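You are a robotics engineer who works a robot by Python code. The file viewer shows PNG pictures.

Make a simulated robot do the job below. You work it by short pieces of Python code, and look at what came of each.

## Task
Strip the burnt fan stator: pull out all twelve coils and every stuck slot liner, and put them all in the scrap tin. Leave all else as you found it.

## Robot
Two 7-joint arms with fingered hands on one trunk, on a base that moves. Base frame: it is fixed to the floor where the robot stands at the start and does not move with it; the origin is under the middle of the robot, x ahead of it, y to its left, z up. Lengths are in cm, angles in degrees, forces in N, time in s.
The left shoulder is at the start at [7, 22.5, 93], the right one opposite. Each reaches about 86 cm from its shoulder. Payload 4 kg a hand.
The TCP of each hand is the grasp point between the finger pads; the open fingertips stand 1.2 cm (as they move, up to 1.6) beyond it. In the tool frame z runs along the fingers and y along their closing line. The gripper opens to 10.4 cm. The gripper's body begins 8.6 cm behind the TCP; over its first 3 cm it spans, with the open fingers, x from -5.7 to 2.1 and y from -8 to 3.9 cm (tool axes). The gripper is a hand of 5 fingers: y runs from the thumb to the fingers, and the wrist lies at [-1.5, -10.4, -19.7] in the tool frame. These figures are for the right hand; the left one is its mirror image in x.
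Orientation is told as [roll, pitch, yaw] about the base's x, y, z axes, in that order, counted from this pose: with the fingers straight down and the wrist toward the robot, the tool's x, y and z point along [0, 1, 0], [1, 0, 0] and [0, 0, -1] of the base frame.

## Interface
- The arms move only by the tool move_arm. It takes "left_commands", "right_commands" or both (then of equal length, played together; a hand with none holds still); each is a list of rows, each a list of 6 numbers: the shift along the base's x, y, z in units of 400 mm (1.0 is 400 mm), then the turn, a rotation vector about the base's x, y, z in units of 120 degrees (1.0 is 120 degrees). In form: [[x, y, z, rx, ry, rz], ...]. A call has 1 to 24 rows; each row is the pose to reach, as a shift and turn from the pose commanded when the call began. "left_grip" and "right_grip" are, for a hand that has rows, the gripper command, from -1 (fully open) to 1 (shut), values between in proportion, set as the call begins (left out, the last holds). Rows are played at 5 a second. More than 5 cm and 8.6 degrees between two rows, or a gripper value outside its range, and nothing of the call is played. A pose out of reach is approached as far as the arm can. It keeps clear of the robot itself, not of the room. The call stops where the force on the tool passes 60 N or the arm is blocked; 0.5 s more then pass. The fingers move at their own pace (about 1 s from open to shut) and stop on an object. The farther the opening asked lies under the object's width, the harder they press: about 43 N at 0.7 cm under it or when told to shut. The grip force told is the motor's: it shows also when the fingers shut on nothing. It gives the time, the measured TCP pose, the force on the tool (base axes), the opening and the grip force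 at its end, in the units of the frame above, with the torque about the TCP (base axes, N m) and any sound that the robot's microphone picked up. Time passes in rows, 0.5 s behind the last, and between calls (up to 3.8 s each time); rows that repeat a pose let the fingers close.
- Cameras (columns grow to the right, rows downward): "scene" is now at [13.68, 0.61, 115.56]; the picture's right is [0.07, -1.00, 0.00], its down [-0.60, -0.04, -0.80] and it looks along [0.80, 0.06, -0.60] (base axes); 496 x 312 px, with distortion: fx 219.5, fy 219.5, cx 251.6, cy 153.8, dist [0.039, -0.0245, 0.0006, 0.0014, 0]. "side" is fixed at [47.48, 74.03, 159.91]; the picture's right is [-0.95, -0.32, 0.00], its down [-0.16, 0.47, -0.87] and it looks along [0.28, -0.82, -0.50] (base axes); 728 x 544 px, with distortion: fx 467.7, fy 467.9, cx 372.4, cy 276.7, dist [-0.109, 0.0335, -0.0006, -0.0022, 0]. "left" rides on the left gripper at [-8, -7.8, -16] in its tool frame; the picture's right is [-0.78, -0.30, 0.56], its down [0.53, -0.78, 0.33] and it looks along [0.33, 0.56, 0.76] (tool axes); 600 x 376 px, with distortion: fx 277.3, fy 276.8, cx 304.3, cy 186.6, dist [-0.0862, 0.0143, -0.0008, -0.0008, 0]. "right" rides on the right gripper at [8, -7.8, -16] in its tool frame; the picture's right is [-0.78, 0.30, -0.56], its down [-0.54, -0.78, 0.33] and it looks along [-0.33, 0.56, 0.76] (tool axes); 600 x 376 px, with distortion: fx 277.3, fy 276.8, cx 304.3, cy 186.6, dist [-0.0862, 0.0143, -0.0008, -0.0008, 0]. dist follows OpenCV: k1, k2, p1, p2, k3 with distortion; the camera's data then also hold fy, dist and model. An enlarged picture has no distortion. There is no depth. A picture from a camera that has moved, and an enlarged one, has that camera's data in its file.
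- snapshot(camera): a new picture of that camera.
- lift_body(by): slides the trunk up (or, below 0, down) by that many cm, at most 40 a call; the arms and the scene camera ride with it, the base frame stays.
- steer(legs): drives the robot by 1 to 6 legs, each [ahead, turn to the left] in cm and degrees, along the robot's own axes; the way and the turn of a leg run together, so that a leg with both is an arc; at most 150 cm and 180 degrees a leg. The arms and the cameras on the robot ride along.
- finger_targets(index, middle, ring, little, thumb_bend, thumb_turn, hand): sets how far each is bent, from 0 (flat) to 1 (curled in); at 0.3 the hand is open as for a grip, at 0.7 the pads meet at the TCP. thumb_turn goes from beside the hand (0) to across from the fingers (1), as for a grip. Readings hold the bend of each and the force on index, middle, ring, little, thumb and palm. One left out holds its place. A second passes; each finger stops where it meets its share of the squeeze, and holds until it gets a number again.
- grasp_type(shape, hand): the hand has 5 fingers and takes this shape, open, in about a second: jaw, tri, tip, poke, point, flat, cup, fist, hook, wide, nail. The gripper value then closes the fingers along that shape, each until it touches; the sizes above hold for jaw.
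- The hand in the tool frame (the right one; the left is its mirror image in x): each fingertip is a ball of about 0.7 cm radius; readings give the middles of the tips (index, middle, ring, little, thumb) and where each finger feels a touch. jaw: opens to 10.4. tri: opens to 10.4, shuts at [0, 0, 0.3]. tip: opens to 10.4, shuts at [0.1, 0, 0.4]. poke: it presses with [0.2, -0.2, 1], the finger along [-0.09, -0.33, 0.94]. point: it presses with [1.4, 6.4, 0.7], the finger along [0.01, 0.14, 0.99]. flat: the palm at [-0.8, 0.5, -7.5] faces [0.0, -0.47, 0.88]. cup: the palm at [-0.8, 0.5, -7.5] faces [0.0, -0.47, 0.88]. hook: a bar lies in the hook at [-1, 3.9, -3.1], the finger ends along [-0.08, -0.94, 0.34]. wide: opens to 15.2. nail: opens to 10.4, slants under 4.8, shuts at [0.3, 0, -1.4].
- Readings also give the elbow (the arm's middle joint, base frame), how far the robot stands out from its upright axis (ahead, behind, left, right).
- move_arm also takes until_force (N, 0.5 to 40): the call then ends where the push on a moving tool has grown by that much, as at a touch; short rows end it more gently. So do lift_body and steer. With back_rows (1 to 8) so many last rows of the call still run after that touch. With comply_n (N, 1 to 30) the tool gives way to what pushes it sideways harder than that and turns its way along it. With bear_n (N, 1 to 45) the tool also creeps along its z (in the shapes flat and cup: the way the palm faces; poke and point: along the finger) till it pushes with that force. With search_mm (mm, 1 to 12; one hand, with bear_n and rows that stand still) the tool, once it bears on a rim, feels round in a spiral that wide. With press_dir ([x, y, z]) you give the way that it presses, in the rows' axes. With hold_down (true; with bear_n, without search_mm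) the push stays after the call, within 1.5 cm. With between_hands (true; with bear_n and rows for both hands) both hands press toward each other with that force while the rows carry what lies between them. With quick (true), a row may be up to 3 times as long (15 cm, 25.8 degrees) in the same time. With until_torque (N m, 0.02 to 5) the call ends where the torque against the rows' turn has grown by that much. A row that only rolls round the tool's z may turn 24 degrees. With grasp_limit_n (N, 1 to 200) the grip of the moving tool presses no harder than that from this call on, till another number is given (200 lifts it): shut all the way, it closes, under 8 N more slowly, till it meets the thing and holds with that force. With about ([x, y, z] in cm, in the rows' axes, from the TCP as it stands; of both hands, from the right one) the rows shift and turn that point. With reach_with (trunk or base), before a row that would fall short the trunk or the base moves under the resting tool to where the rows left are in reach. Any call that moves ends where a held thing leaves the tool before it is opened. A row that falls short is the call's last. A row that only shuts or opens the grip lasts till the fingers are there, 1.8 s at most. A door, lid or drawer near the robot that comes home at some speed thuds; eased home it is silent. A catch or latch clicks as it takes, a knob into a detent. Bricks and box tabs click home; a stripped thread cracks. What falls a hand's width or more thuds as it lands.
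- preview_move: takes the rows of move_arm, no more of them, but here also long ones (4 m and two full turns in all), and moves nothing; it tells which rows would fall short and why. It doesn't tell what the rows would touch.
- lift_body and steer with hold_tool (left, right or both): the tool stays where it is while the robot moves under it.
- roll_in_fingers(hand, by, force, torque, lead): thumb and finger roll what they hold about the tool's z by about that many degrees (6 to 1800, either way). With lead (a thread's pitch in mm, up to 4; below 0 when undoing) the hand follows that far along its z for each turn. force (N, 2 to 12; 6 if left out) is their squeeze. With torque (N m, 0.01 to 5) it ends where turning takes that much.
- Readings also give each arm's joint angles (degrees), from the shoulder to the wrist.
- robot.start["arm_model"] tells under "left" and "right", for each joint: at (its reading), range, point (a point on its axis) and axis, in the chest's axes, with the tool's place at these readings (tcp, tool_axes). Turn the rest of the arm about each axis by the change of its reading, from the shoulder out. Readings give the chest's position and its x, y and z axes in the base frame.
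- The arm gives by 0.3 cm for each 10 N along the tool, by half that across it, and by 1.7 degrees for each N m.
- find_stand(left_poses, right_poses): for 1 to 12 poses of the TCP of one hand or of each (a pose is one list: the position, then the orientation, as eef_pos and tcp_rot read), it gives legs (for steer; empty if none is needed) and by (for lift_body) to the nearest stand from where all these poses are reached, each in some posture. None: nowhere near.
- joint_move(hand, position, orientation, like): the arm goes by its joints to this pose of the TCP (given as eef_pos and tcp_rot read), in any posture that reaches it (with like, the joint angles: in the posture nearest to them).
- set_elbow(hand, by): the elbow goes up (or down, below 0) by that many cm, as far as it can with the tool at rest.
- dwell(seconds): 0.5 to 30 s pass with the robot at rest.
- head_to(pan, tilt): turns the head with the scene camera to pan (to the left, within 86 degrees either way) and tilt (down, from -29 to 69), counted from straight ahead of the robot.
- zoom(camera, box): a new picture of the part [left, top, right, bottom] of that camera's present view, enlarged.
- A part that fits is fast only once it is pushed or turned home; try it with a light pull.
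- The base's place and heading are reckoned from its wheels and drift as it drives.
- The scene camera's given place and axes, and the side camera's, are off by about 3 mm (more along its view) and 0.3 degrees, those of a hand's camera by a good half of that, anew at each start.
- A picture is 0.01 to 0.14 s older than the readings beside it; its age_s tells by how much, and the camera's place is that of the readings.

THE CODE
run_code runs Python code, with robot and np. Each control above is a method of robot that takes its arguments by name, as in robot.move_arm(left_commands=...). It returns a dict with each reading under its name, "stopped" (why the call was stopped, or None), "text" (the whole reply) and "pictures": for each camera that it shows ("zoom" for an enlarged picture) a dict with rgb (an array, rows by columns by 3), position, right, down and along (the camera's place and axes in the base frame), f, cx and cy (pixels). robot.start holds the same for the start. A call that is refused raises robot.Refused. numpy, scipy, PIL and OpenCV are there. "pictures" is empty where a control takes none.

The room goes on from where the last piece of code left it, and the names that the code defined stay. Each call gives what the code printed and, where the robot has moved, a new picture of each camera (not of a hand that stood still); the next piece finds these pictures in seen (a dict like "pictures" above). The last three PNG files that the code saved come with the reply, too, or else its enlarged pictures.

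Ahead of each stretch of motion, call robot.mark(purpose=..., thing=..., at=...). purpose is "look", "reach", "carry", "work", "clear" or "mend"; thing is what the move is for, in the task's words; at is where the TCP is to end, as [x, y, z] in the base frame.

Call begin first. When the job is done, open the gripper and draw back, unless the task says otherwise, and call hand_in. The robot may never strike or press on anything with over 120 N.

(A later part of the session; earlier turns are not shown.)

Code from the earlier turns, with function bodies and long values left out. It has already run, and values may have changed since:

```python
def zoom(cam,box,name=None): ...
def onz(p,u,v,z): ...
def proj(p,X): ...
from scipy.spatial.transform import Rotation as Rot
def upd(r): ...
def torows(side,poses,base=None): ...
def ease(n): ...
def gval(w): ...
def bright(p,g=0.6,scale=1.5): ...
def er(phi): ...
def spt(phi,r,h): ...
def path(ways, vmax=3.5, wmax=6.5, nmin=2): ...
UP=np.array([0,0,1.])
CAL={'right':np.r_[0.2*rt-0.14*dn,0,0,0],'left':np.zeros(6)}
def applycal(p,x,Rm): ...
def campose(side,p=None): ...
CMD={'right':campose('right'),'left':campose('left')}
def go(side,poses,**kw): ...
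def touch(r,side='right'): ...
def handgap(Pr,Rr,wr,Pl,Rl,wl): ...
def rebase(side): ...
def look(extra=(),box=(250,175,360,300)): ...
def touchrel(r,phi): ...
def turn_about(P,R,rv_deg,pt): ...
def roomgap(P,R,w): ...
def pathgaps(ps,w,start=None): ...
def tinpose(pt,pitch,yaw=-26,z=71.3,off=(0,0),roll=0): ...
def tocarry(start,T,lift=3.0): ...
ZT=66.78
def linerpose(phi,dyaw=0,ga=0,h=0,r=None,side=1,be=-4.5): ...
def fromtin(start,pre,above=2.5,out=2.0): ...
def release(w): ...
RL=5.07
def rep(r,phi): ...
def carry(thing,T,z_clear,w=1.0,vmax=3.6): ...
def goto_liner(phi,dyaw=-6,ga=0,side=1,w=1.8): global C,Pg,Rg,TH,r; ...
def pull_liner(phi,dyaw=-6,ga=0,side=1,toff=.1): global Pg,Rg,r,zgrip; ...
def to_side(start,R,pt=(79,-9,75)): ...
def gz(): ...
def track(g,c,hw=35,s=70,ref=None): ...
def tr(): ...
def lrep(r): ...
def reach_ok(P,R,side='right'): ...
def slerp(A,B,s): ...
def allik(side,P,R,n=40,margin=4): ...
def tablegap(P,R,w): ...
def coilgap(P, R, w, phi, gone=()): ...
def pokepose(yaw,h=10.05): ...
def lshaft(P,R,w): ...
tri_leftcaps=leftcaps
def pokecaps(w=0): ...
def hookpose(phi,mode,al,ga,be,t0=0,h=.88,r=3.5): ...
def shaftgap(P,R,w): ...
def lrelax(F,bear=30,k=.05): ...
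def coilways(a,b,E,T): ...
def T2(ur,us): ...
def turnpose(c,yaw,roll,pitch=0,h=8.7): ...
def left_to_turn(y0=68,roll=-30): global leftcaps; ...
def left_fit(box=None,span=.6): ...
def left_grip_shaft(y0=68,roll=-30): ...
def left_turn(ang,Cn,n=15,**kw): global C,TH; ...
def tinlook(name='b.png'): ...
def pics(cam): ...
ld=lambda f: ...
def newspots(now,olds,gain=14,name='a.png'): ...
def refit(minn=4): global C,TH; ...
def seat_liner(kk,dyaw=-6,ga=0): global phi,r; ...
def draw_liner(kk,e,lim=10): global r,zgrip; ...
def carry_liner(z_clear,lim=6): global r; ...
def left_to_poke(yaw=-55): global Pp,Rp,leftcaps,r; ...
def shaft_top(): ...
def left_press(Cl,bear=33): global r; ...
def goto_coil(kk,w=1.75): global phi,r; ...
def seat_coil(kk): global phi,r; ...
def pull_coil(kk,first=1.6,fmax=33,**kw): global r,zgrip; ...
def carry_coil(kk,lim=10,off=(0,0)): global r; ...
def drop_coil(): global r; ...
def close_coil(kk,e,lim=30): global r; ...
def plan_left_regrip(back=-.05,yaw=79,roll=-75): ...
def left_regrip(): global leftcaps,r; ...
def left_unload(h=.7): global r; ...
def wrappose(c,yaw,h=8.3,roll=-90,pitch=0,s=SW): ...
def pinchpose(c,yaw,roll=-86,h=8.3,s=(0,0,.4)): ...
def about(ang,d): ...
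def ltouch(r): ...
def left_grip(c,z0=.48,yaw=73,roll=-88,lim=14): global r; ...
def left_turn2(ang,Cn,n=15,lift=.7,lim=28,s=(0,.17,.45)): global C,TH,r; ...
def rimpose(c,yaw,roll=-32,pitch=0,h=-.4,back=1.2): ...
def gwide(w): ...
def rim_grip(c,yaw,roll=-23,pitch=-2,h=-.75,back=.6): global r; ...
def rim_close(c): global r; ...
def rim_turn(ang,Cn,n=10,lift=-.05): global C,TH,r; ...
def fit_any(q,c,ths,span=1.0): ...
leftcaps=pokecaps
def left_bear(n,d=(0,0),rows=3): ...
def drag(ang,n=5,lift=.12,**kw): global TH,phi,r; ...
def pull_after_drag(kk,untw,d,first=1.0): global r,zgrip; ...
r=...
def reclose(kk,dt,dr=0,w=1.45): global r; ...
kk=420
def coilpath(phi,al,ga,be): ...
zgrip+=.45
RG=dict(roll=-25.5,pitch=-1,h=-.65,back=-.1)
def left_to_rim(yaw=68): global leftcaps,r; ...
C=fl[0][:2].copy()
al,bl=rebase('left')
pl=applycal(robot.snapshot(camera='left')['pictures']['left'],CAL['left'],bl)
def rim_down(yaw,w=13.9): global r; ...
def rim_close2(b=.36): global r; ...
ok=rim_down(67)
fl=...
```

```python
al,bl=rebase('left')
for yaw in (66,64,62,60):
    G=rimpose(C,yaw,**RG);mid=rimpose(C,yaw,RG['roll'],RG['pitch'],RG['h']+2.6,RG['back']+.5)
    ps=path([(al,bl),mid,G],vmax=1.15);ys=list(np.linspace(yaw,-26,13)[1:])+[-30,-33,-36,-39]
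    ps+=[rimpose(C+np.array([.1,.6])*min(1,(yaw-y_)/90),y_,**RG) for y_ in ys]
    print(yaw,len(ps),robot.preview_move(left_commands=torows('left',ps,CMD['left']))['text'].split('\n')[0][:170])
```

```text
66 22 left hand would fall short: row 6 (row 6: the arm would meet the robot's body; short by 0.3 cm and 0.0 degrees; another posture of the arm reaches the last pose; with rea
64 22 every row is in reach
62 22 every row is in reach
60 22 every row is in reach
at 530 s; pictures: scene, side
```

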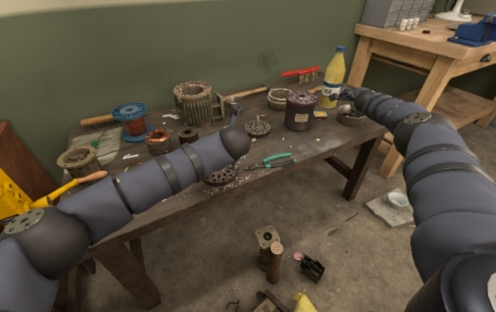

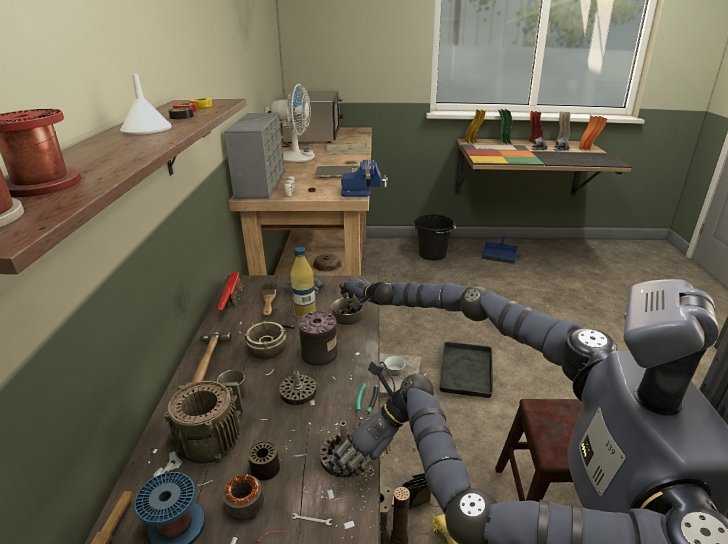

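```python
ok=rim_down(63.5);print(ok)
if ok: fl=rim_close2()
```

```text
6 [4.15, 3.12, 2.03, 1.4, 1.19, 1.14] thumb [75.  -3.6 66.8]
531.6 [78.89, 2.9, 66.1] [79.01  2.98 66.16] [0.6, 0.1, 0.0] [0.0, 0.0, 0.1, 0.1, 0.0, 0.0] 0.0 [[-0.66, 7.64, -0.89], [1.14, 7.66, -0.69], [-0.06, -7.78, -0.82]]
[[3.89, 6.56, 2.52], [2.52, 7.27, 1.55], [1.11, 8.12, 1.33], [-1.32, 8.74, 2.4], [-3.37, -7.05, 1.95]] [0.2, 0.2, 0.18, 0.08, 0.0, 1.0]
True
532.9 [79.05, 3.13, 66.35] [78.95  3.11 66.2 ] ['left_mean force: [0.02, -0.37, 1.55]'] [9.2, 8.1, 0.0, 0.0, 16.1, 0.0] 16.8 [[-0.8, 6.59, -0.12], [1.0, 6.58, 0.07], [1.83, -6.3, -0.44]]
[0.26, 0.26, 0.18, 0.08, 0.0, 1.0] ['left_mean force: [0.02, -0.37, 1.55]', 'left_touch: [[-0.68, 6.07, -0.08], [0.97, 6.17, 0.09], -, -, [1.71, -5.91, -1.11]]', 'right_mean force: [-0.04, -0.21, -0.16]']
[[3.74, 5.57, 1.98], [2.36, 6.25, 1.03], [1.0, 8.25, 1.45], [-1.44, 8.85, 2.52], [-4.13, -4.92, 0.78]]
(array([  78.636,    3.179, -185.487]), 9, 0.003)
at 533 s; pictures: scene, left, side, a.png
```

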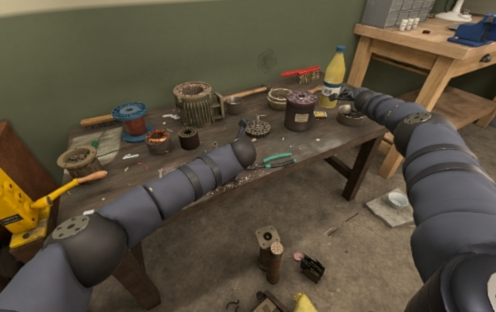

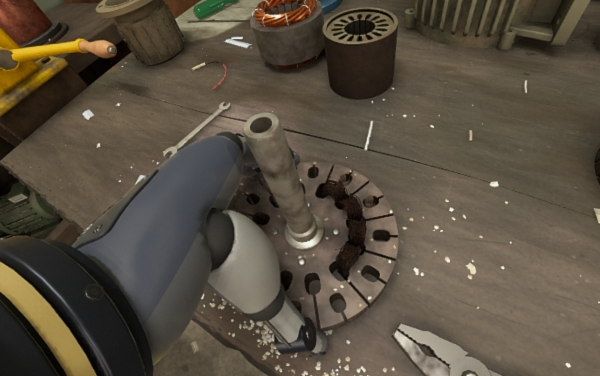

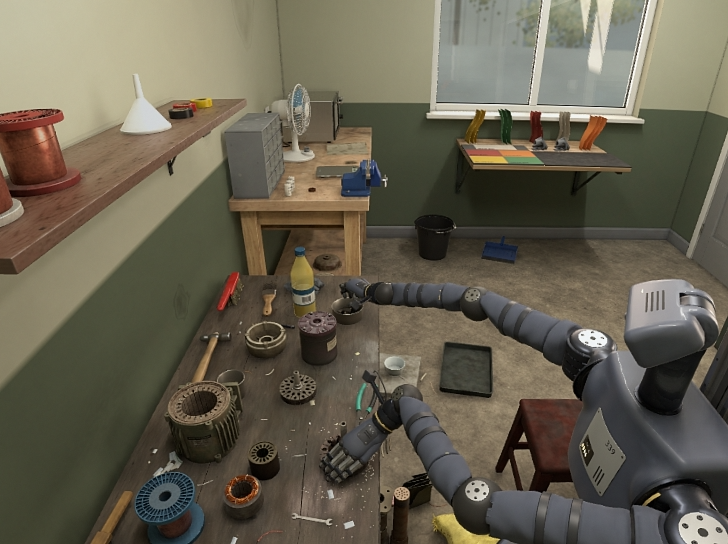

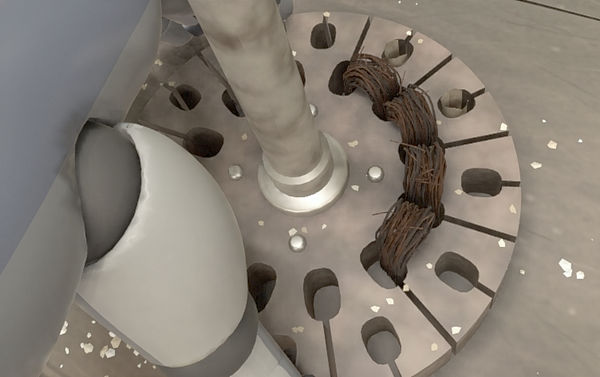

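```python
C=fl[0][:2].copy();TH=fl[0][2]+15
def rim_turn2(ang,Cn,n):
    global C,TH,r
    al,bl=CMD['left'];c0=np.r_[C,0];c1=np.r_[Cn,0];ps=[]
    for s_ in ease(n):
        Rz=Rot.from_euler('z',ang*s_,degrees=True).as_matrix();ps.append((c0+(c1-c0)*s_+Rz@(al-c0),Rz@bl))
    pv=robot.preview_move(left_commands=torows('left',ps,CMD['left']))['text']
    if not pv.startswith('every'): print(pv[:300]);return None
    robot.mark(purpose='work',thing='stator',at=list(ps[-1][0]))
    r=go('left',ps);lrep(r);print(r['stopped'],r['left_tcp_rot'],r['left_ft_torque'],touch(r,'left'))
    al,bl=campose('left');q=applycal(zoom('left',[230,130,450,340]),CAL['left'],bl)
    f=fit_any(q,Cn,np.arange(TH-15+ang-2,TH-15+ang+24,3.5),span=1.1);print(f,'turned',round(f[0][2]+15-TH,1));bright(q,scale=1).save('a.png')
    C=f[0][:2].copy();TH=f[0][2]+15
    print((al+np.array(r['left_fingertips'])@bl.T-np.r_[C,64.85]).round(2).tolist());return f
f=rim_turn2(-32,[78.75,3.9],7)
```

```text
534.8 [78.92, 3.72, 66.21] [78.96  3.82 66.31] [-0.8, 2.2, 0.5] [8.5, 7.9, 0.1, 0.0, 15.8, 0.0] 16.4 [[-0.7, 6.54, 0.08], [1.19, 6.4, 0.09], [1.76, -6.47, -0.4]]
None [-25.7, -1.6, 32.1] [0.15, -0.32, 0.24] ['left_touch: [[-0.59, 5.97, -0.08], [1.06, 5.95, 0.07], -, -, [1.55, -5.97, -1.16]]']
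(array([  78.688,    4.005, -216.052]), 7, 0.002) turned -30.6
[[6.16, 2.72, 1.88], [5.16, 4.09, 1.05], [5.31, 6.47, 1.59], [3.56, 8.27, 2.66], [-6.13, -2.11, 0.88]]
at 535 s; pictures: scene, left, side, a.png
```

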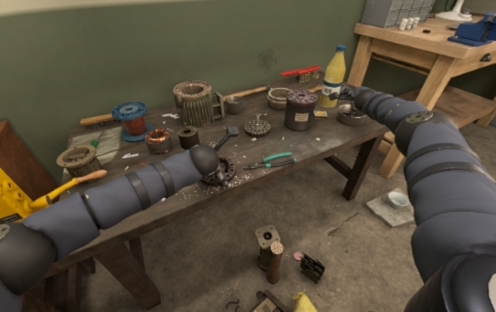

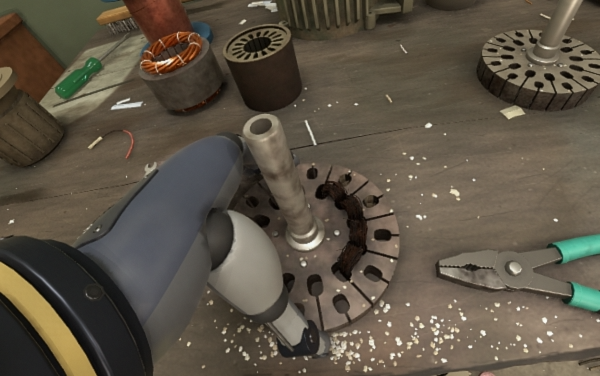

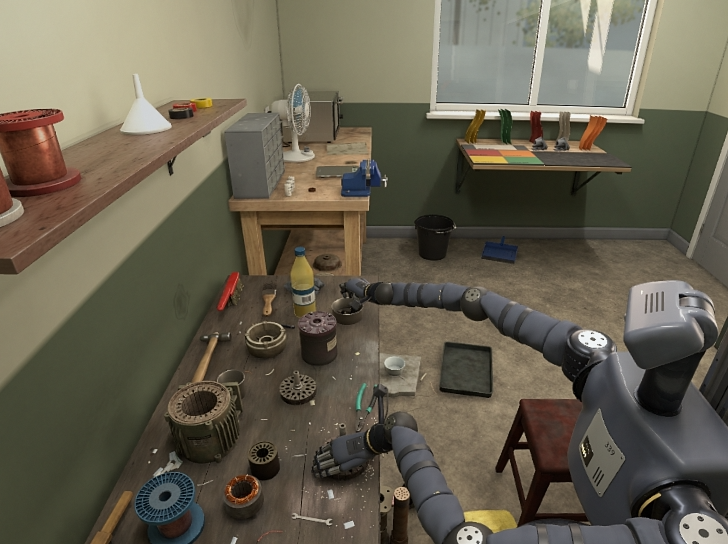

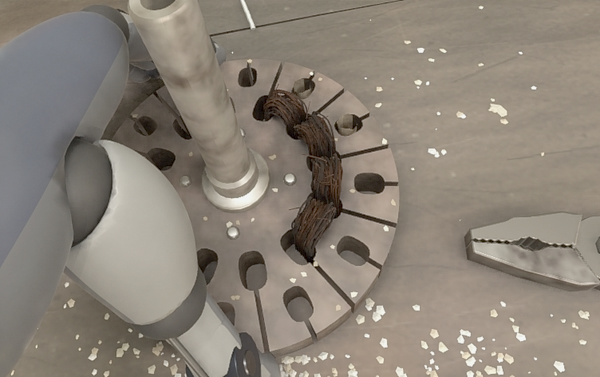

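```python
f=rim_turn2(-62.5,[78.9,3.95],11);print(TH,r['right_finger forces'])
```

```text
537.4 [78.9, 3.51, 66.35] [79.01  3.62 66.21] [1.7, 2.0, 0.6] [9.0, 8.2, 0.0, 0.0, 15.3, 0.0] 16.4 [[-0.7, 6.54, 0.08], [1.2, 6.52, 0.12], [1.76, -6.47, -0.4]]
None [-25.7, -1.4, -30.4] [-0.22, -0.27, 0.27] ['left_touch: [[-0.62, 5.99, -0.17], [1.14, 6.07, 0.1], -, -, [1.37, -5.76, -1.07]]']
(array([  78.978,    3.946, -278.147]), 7, 0.003) turned -62.1
[[5.32, -4.21, 1.75], [6.18, -2.75, 0.89], [8.26, -1.72, 1.45], [9.05, 0.66, 2.52], [-4.65, 4.46, 0.81]]
-263.147 [0.0, 0.0, 0.1, 0.1, 0.1, 0.0]
at 537 s; pictures: scene, left, side, a.png
```

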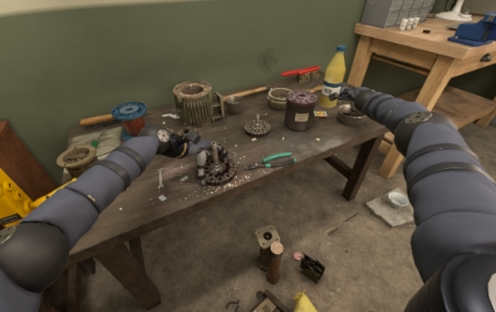

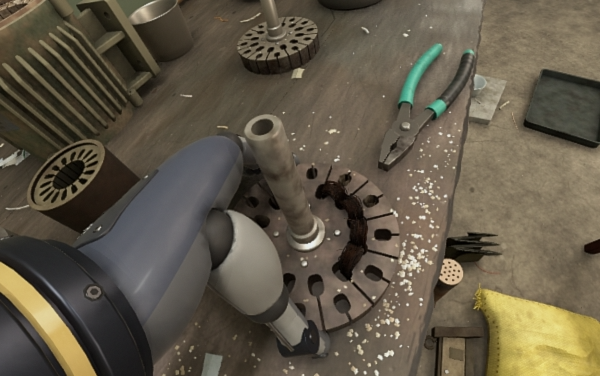

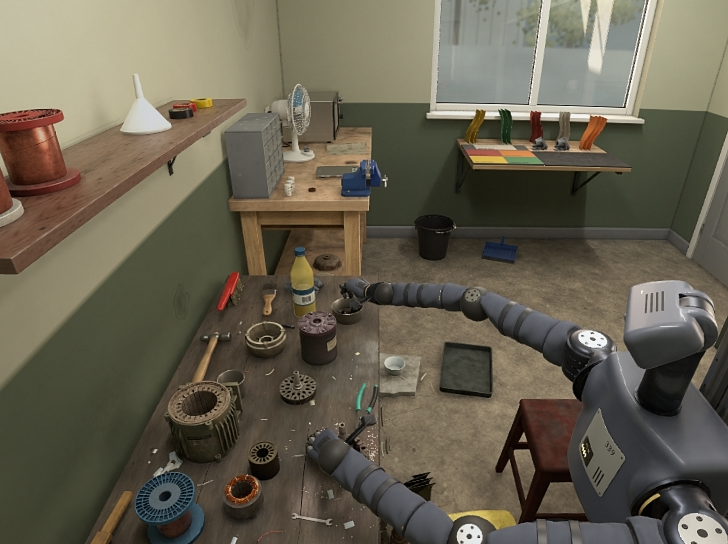

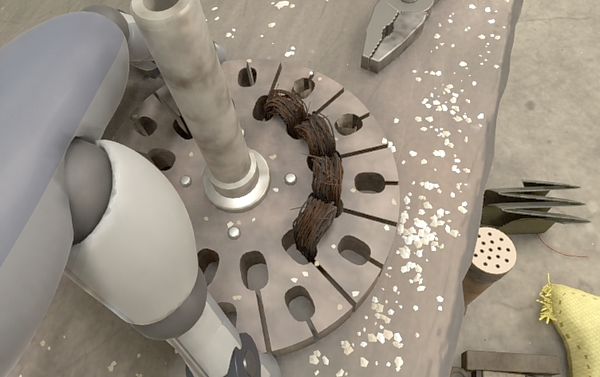

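```python
tinlook('a.png');leftcaps=pokecaps;Pp,Rp=pokepose(-55)
for dz in (2.2,4,6,8):
  for dxy in ((0,0),(1.5,1.5),(3,0)):
    L_=(Pp+np.r_[dxy,dz],Rp);o=[]
    for ph in (TH+150+360,TH+180+360):
        Pg,Rg=linerpose(ph,-6,ga=0,be=-3);o.append([round(float(handgap(Pg+UP*h,Rg,1.8,*L_,1)),1) for h in (0,1.5,3,4.2)])
    print(dz,dxy,o)
```

```text
2.2 (0, 0) [[0.1, -0.6, -0.9, -0.8], [2.3, 2.1, 2.0, 2.1]]
2.2 (1.5, 1.5) [[1.1, 0.7, 0.5, 0.5], [4.2, 4.2, 3.8, 3.6]]
2.2 (3, 0) [[2.6, 2.2, 2.0, 1.8], [4.1, 3.2, 2.4, 2.1]]
4 (0, 0) [[1.4, 0.2, -0.5, -0.8], [2.9, 2.4, 2.2, 2.1]]
4 (1.5, 1.5) [[2.1, 1.3, 0.7, 0.6], [4.6, 4.3, 4.2, 3.9]]
4 (3, 0) [[3.4, 2.7, 2.3, 2.1], [5.3, 4.3, 3.3, 2.7]]
6 (0, 0) [[2.9, 1.7, 0.6, -0.1], [3.9, 3.1, 2.5, 2.3]]
6 (1.5, 1.5) [[3.4, 2.4, 1.5, 0.9], [5.3, 4.7, 4.3, 4.2]]
6 (3, 0) [[4.7, 3.7, 2.9, 2.5], [6.4, 5.7, 4.6, 3.8]]
8 (0, 0) [[4.5, 3.3, 2.1, 1.2], [5.2, 4.2, 3.3, 2.8]]
8 (1.5, 1.5) [[4.8, 3.7, 2.7, 2.0], [6.5, 5.6, 4.9, 4.5]]
8 (3, 0) [[6.1, 5.1, 4.0, 3.3], [7.5, 6.7, 6.0, 5.2]]
at 537 s; pictures: a.png
```

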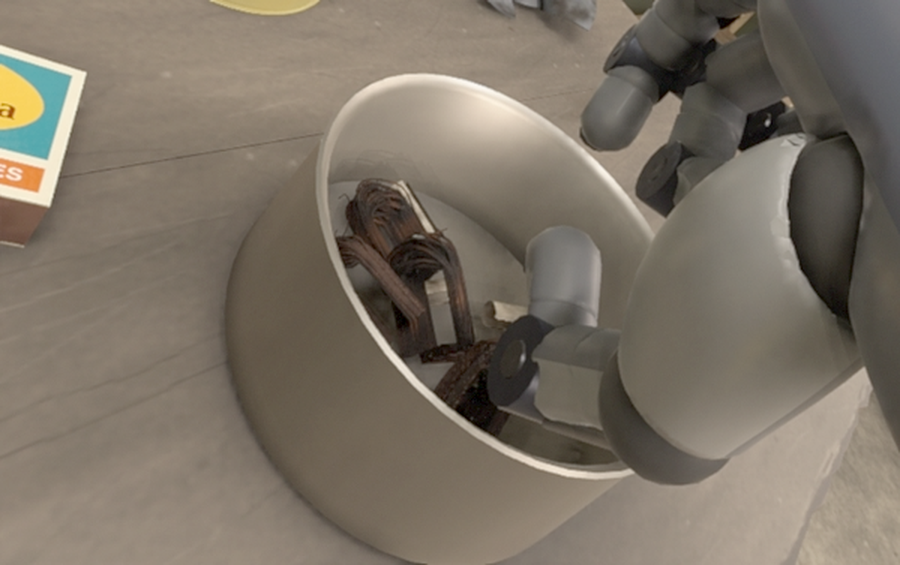

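```python
def rim_release(off=(3,1,2.6)):
    global r,leftcaps,Pp,Rp
    al,bl=rebase('left');Pp,Rp=pokepose(-55);leftcaps=tri_leftcaps
    zb=-bl[:,2]*[1,1,0];zb/=np.linalg.norm(zb);end=Pp+np.array(off,float)
    ways=[(al,bl),(al+UP*1.3+zb*.4,bl),(al+UP*6+zb*2.6,slerp(bl,Rp,.2)),(end*.5+Pp*.5+zb*1.6+UP*.2,slerp(bl,Rp,.75)),(end,Rp)]
    ps=[(al,bl),(al+UP*.15,bl)]+path(ways,vmax=2.0,wmax=7);gs=[lshaft(p_,t_,10.4) for p_,t_ in ps];print(len(ps),gs)
    pv=robot.preview_move(left_commands=torows('left',ps,CMD['left']))['text']
    if not pv.startswith('every') or min(gs)<.55: print(pv[:300]);return False
    robot.mark(purpose='clear',thing='stator',at=list(end))
    r=go('left',ps,grip=gwide(14.2));lrep(r)
    r=upd(robot.grasp_type(shape='poke',hand='left'));leftcaps=pokecaps;lrep(r);print(r['left_joint angles']);return True
ok=rim_release()
if ok:
    fl,q=left_fit(span=.7);print(fl);C=fl[0][:2].copy();TH=fl[0][2]+15
    kk=180+360;rebase('right');CMD['left']=campose('left');phi=TH+kk
    ok=goto_liner(phi,dyaw=-6);print(ok)
    if ok: e=seat_liner(kk,dyaw=-6)
```

```text
11 [1.05, 1.05, 1.35, 1.98, 3.04, 4.23, 4.27, 5.17, 5.76, 5.75, 5.42]
540.9 [81.95, 5.41, 80.35] [82.11  5.43 80.24] [-0.6, -0.6, 0.1] [0.0, 0.0, 0.1, 0.0, 0.0, 0.0] 0.0 [[-0.57, 7.77, -1.01], [1.26, 7.81, -0.83], [-0.05, -7.83, -0.98]]
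542.5 [81.8, 5.48, 80.38] [82.05  5.5  80.33] [-0.4, 0.5, -0.2] [0.1, 0.0, 0.0, 0.0, 0.0, 0.0] 0.1 [[-0.25, 0.39, 0.43], [0.92, -0.42, -4.21], [-1.09, 0.06, -3.78]]
[88.1, -3.2, -79.1, 39.8, 117.0, -51.2, -39.7]
(array([  79.164,    3.968, -278.213]), 11, 0.003)
17 {'motor': 5.0, 'bottle': 8.8, 'st2': 9.2, 'tin': 0.9, 'table': 1.4, 'shaft': 2.4, 'left': 4.1} 
t 547.4 stopped None
  right [79.61, -1.35, 67.12] [0.1, -3.2, 0.9] F [-0.2, 0.2, 0.3] w 1.91 gf 0.0 ff [0.1, 0.1, 0.0, 0.0, 0.1, 0.1]
(array([  79.043,    3.981, -278.196]), 11, 0.005)
[[5.04, 1.78, 1.77], [4.62, -1.63, 1.7]]
True
(array([  78.91 ,    3.879, -278.157]), 10, 0.005)
t 548.5 tcp [79.56, -1.78, 66.34] F(r,t,z) [0.7, -0.6, 4.9] w 1.9 gf 0.1 ff [0.1, 3.7] tips [[5.44, 1.69, 0.89], [5.15, -1.68, 0.89]] touch [[4.68, -2.39, 0.44]] [] 
err [-0.22  0.08]
at 548 s; pictures: scene, right, left, side, a.png
```

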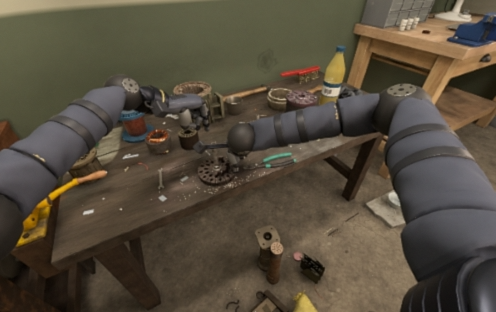

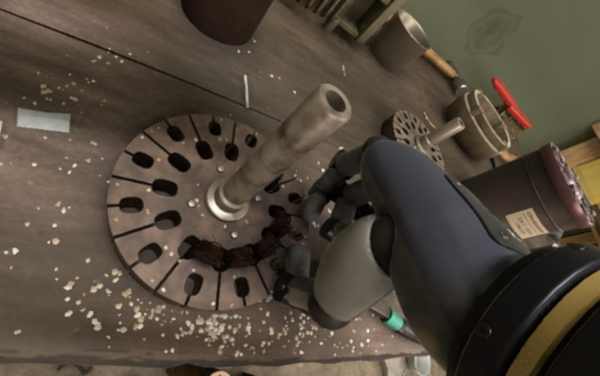

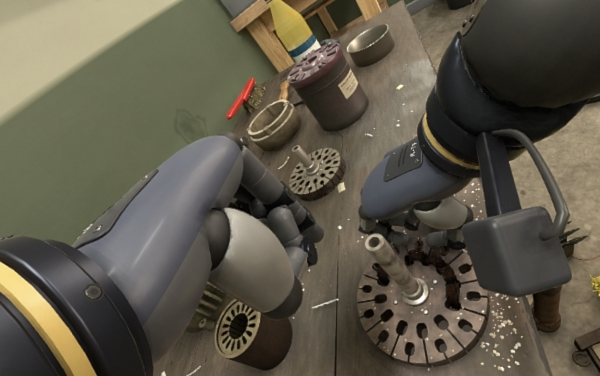

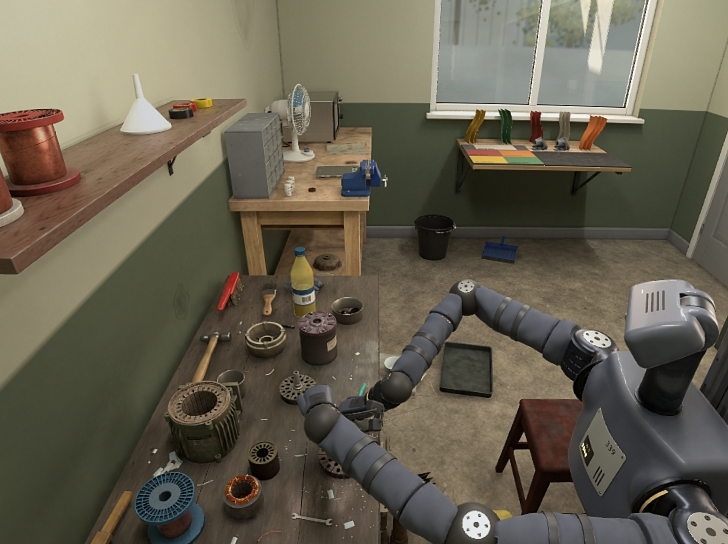

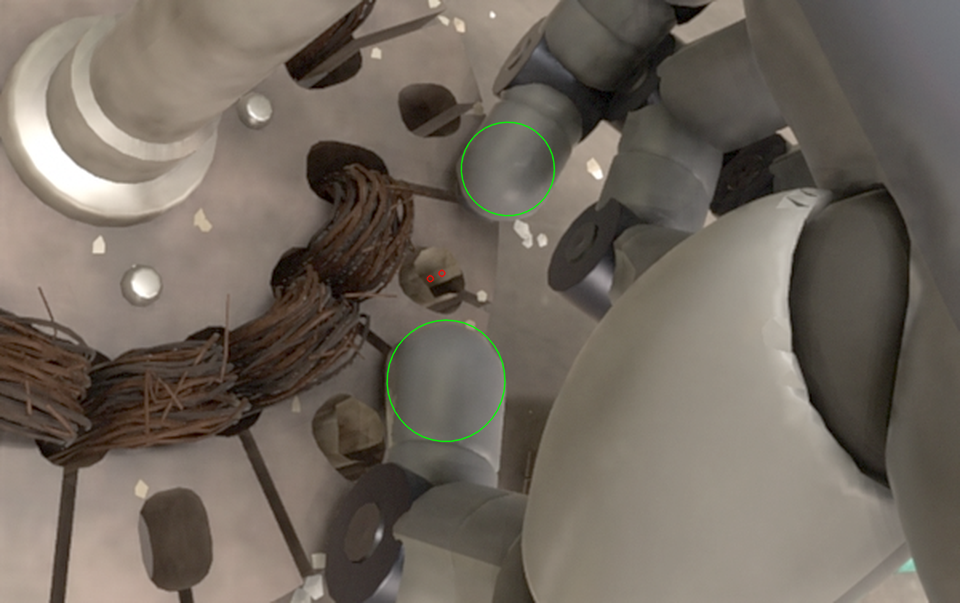

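```python
a,b=rebase('right');d=er(phi)*-.26+er(phi+90)*.05
robot.mark(purpose='reach',thing='slot liner',at=list(a+d))
r=go('right',[(a+d*.4+UP*.1,b),(a+d+UP*.05,b),(a+d-UP*.12,b),(a+d-UP*.2,b)],grip=gval(1.1));print(refit());rep(r,phi)
look([spt(phi,RL,0),spt(phi,RL,.3)])
```

```text
(array([  79.06 ,    3.876, -278.19 ]), 11, 0.006)
t 549.7 tcp [79.67, -1.39, 66.18] F(r,t,z) [-0.2, 2.2, 4.9] w 1.19 gf 0.0 ff [0.0, 4.8] tips [[5.0, 1.52, 0.8], [4.81, -1.11, 0.91]] touch [[4.84, -2.25, 0.43]] []
at 550 s; pictures: scene, right, side, a.png
```

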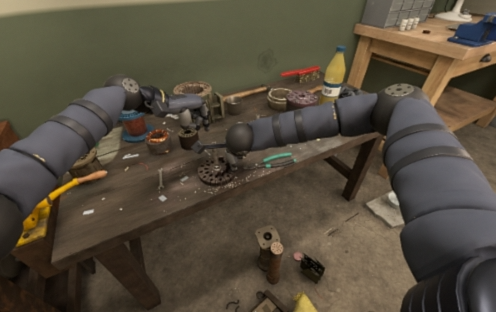

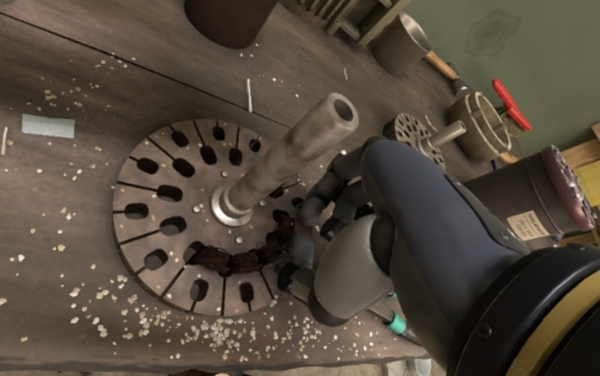

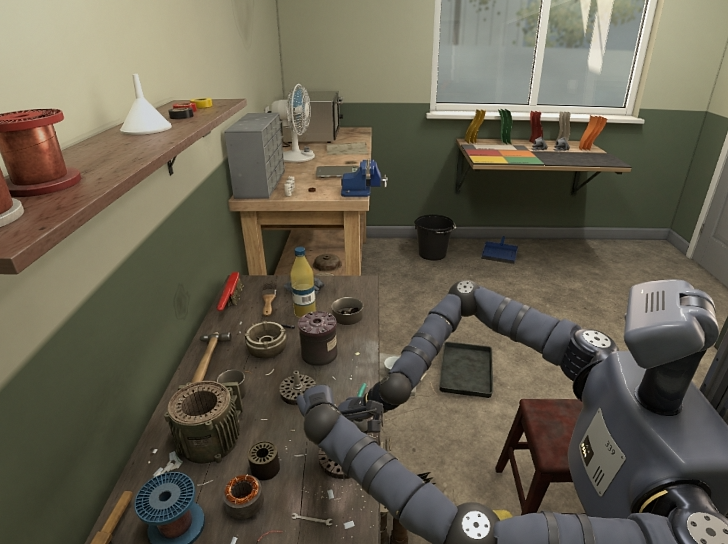

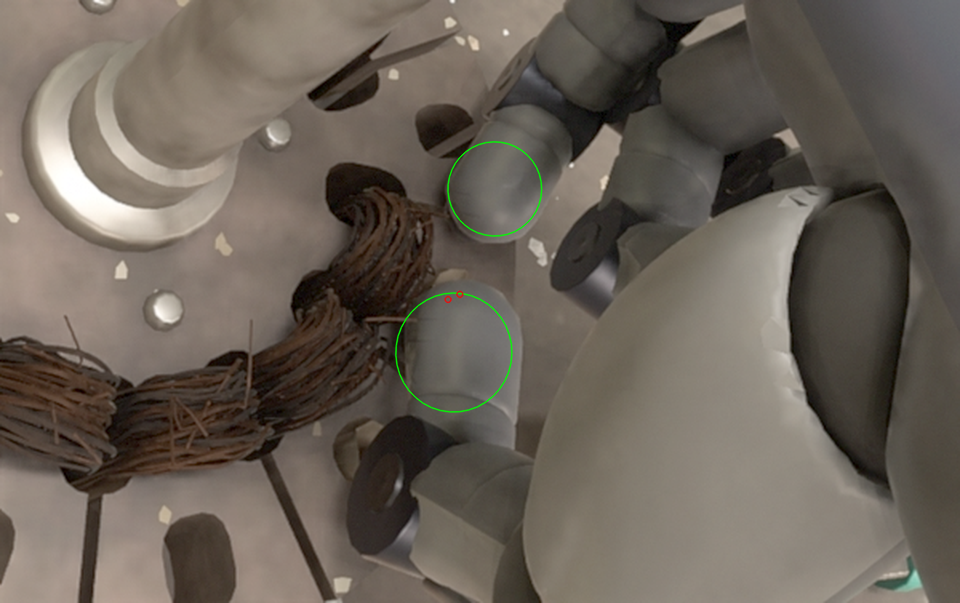

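```python
kk=150+360;phi=TH+kk;a,b=rebase('right');Pg,Rg=linerpose(phi,-6,ga=0,be=-3);Pm,Rm=linerpose(phi+15,-6,ga=0,be=-3)
ps=path([(a,b),(a+UP*.8+er(phi+30)*.15,b),(Pm+UP*1.25+er(phi+15)*.15,Rm),(Pg+UP*.8,Rg)],vmax=1.0);CMD['left']=campose('left');g=pathgaps(ps,1.8);print(len(ps),g)
robot.mark(purpose='reach',thing='slot liner',at=list(Pg))
if g['left']>.8:
    r=go('right',ps,grip=gval(1.8));print(refit());phi=TH+kk;rep(r,phi)
    e=seat_liner(kk,dyaw=-6)
```

```text
7 {'motor': 23.7, 'bottle': 50.5, 'st2': 12.7, 'tin': 45.1, 'table': 1.1, 'shaft': 2.2, 'left': 2.4}
(array([  79.02 ,    3.914, -278.503]), 11, 0.003)
t 551.5 tcp [76.67, -1.28, 66.63] F(r,t,z) [-1.1, 0.5, 0.3] w 1.87 gf 0.1 ff [0.0, 0.0] tips [[5.42, 1.57, 1.24], [5.12, -1.73, 1.16]] touch None [] 
(array([  79.005,    4.013, -278.195]), 10, 0.005)
t 552.4 tcp [76.83, -1.24, 66.04] F(r,t,z) [0.7, 0.1, 2.8] w 1.89 gf 0.1 ff [0.0, 2.8] tips [[5.39, 1.6, 0.74], [5.06, -1.62, 0.7]] touch [[5.25, -1.78, 0.01]] [] 
err [-0.15  0.09]
at 552 s; pictures: scene, right, side, a.png
```

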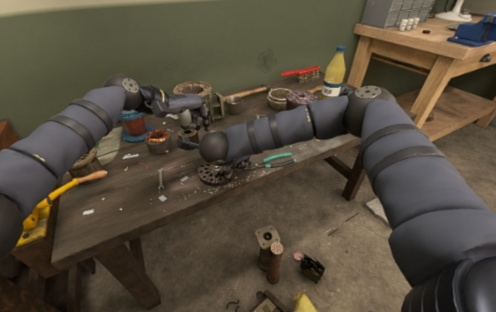

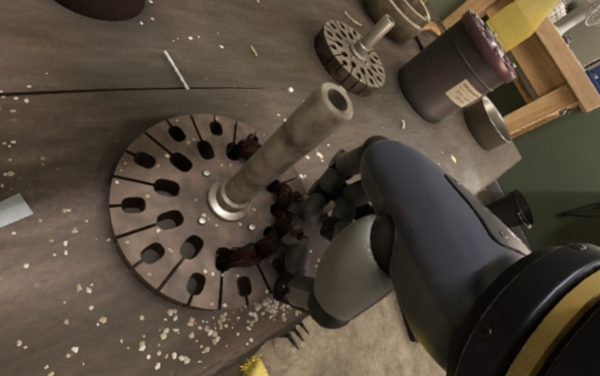

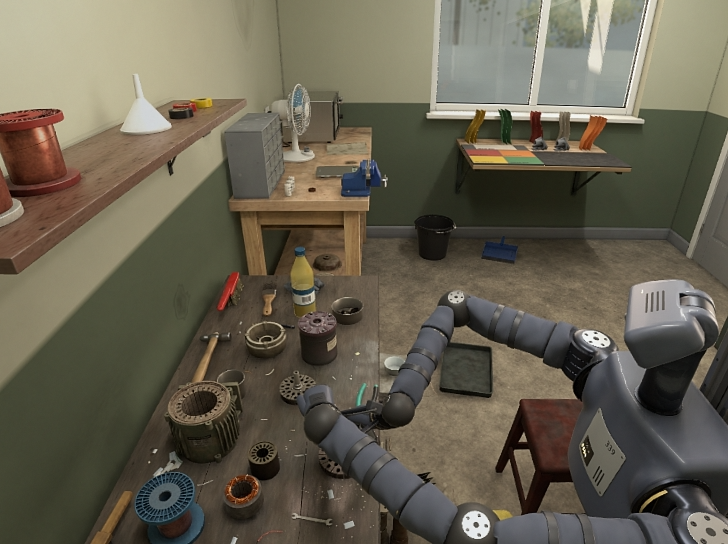

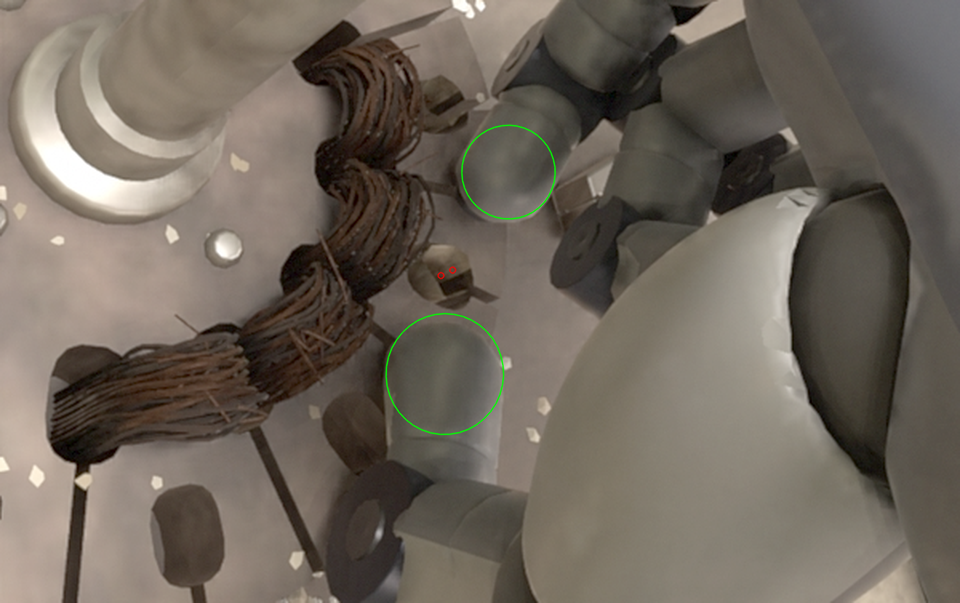

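```python
ok=draw_liner(kk,np.array([-.18,.04]));print(ok)
p0=robot.snapshot(camera='right')['pictures']['right'];ur=proj(p0,spt(phi,RL,.6))[0]
bright(zoom('right',[int(ur[0]-26),int(ur[1]-22),int(ur[0]+26),int(ur[1]+18)]),g=.5,scale=1.0).save('b.png')
```

```text
t 554.5 tcp [76.89, -1.15, 66.08] F(r,t,z) [0.7, 0.1, 3.3] w 0.33 gf 4.9 ff [2.0, 4.1] tips [[5.16, 1.12, 0.68], [5.1, -0.76, 0.87]] touch [[4.95, 0.57, 0.28], [5.16, -0.29, 0.28]] [] 
t 556.9 tcp [76.97, -0.99, 66.82] F(r,t,z) [-1.2, 0.2, 0.3] w 0.04 gf 10.0 ff [8.0, 8.2] tips [[4.91, 1.01, 1.31], [5.09, -0.62, 1.57]] touch [[5.26, 0.55, 0.73], [5.11, -0.17, 0.79]] ['heard: pop'] 
[[0.55, 0.79, -1.25], [0.2, -0.79, -1.59]] ['right_touch: [[0.15, 0.34, -0.69], -, -, -, [0.22, -0.39, -0.79]]', 'heard: pop']
True
at 557 s; pictures: scene, right, side, b.png
```

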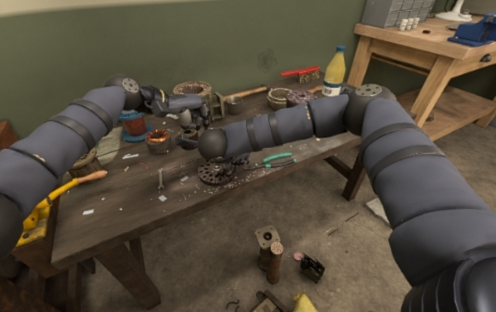

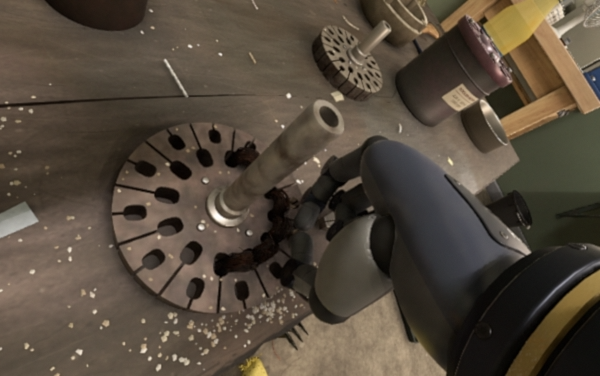

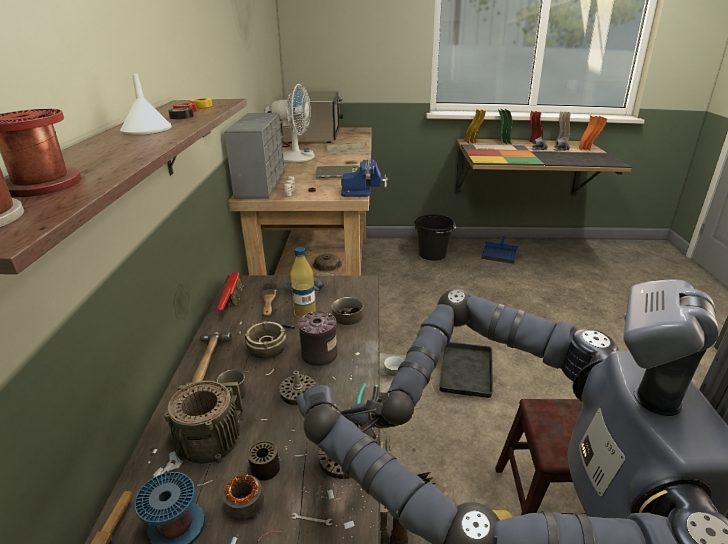

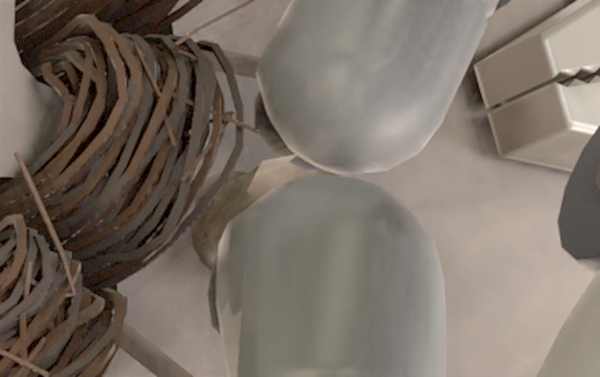

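```python
a,b=CMD['right'];top=zgrip+2.7-a[2];d=er(phi)*.08
r=go('right',[(a+d*min(1,s*4)+UP*top*s,b) for s in (.08,.25,.5,.76,1)],grip=1,grasp_limit_n=6);rep(r,phi);print(r['right_fingertips'][::4],touch(r))
p0=robot.snapshot(camera='right')['pictures']['right'];ur=proj(p0,spt(phi,RL,2))[0]
bright(zoom('right',[int(ur[0]-36),int(ur[1]-26),int(ur[0]+30),int(ur[1]+22)]),g=.5,scale=1.2).save('b.png')
```

```text
t 558.3 tcp [76.74, -1.11, 68.61] F(r,t,z) [0.2, -0.2, -0.5] w 0.07 gf 6.2 ff [5.5, 5.7] tips [[5.33, 0.82, 3.29], [5.17, -0.87, 3.43]] touch [[5.37, 0.36, 2.75], [5.29, -0.22, 2.69]] [] 
[[0.34, 0.77, -1.31], [0.32, -0.92, -1.54]] ['right_touch: [[0.25, 0.29, -0.8], -, -, -, [0.26, -0.3, -0.77]]']
at 558 s; pictures: scene, right, side, b.png
```

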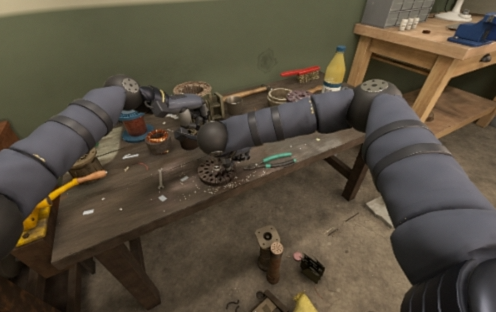

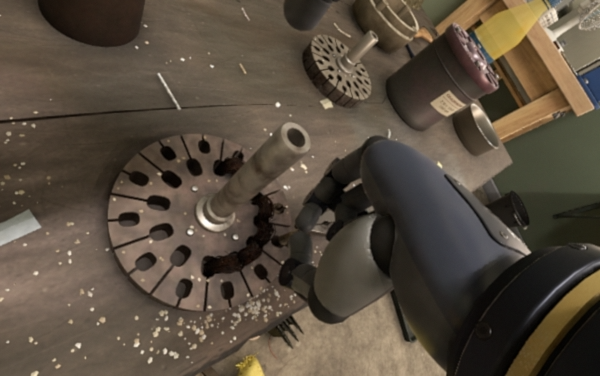

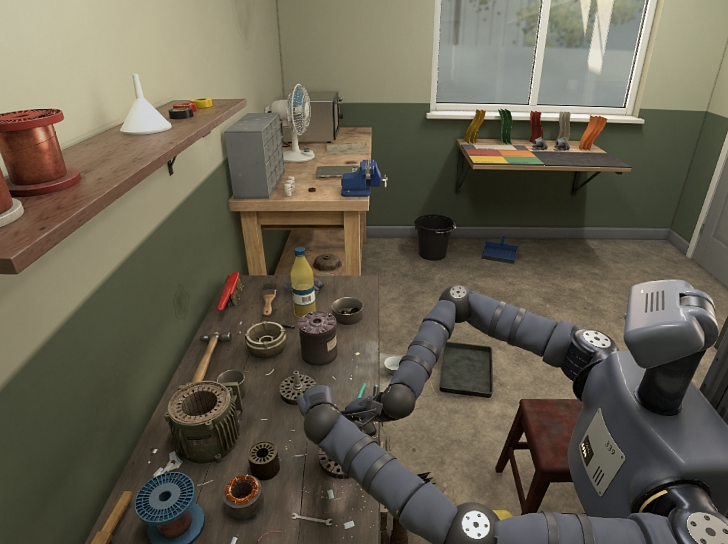

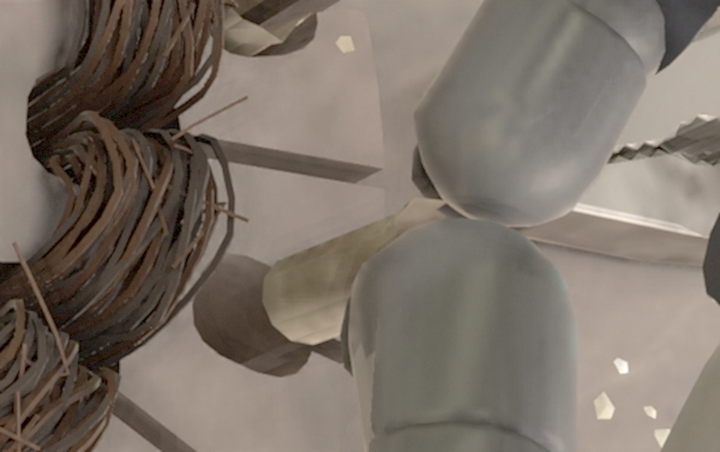

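```python
CMD['left']=campose('left')
ok=carry_liner(CMD['right'][0][2]+.6);print(ok)
if ok:
    r=release(1.8);tinlook('b.png');bright(zoom('side',[326,284,368,326]),g=.6,scale=1.1).save('c.png')
    if max(r['right_finger forces'])<.5:
        kk=180+360;rebase('right');phi=TH+kk
        ok=goto_liner(phi,dyaw=-6);print(ok)
        if ok: e=seat_liner(kk,dyaw=-6)
```

```text
19 {'motor': 3.4, 'bottle': 8.9, 'st2': 9.6, 'tin': 1.2, 'table': 3.5, 'shaft': 3.1, 'left': 2.1}
t 562.6 stopped None
  right [99.67, -54.67, 71.26] [-0.4, -30.0, -31.9] F [0.1, -0.4, 0.0] w 0.03 gf 2.6 ff [4.7, 0.1, 0.0, 0.0, 4.6, 0.0]
['right_touch: [[0.2, 0.29, -0.89], -, -, -, [0.31, -0.3, -0.78]]']
True
t 564.1 stopped None
  right [99.57, -54.56, 71.25] [-0.4, -30.0, -31.9] F [0.0, 0.2, 0.4] w 1.79 gf 0.0 ff [0.1, 0.0, 0.0, 0.0, 0.0, 0.1]
['left_mean force: [-0.02, 0.2, 0.09]', 'right_mean force: [-0.08, 0.21, -0.03]']
17 {'motor': 5.1, 'bottle': 9.2, 'st2': 9.3, 'tin': 1.0, 'table': 1.4, 'shaft': 2.4, 'left': 4.0} 
t 567.9 stopped None
  right [79.56, -1.22, 66.93] [-0.2, -2.8, 0.7] F [0.3, 1.0, 0.1] w 1.8 gf 0.1 ff [0.0, 0.0, 0.0, 0.0, 0.1, 0.1]
(array([  78.875,    3.951, -278.186]), 11, 0.005)
[[4.98, 1.82, 1.4], [4.71, -1.63, 1.46]]
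True
(array([  78.975,    4.038, -278.21 ]), 11, 0.005)
t 569.1 tcp [79.5, -1.71, 66.2] F(r,t,z) [0.8, -0.2, 2.4] w 1.81 gf 0.0 ff [0.1, 2.4] tips [[5.36, 1.75, 0.7], [5.1, -1.7, 0.72]] touch [[5.21, -1.72, -0.16]] [] 
err [-0.16  0.05]
at 569 s; pictures: scene, right, side, b.png, c.png, a.png
```

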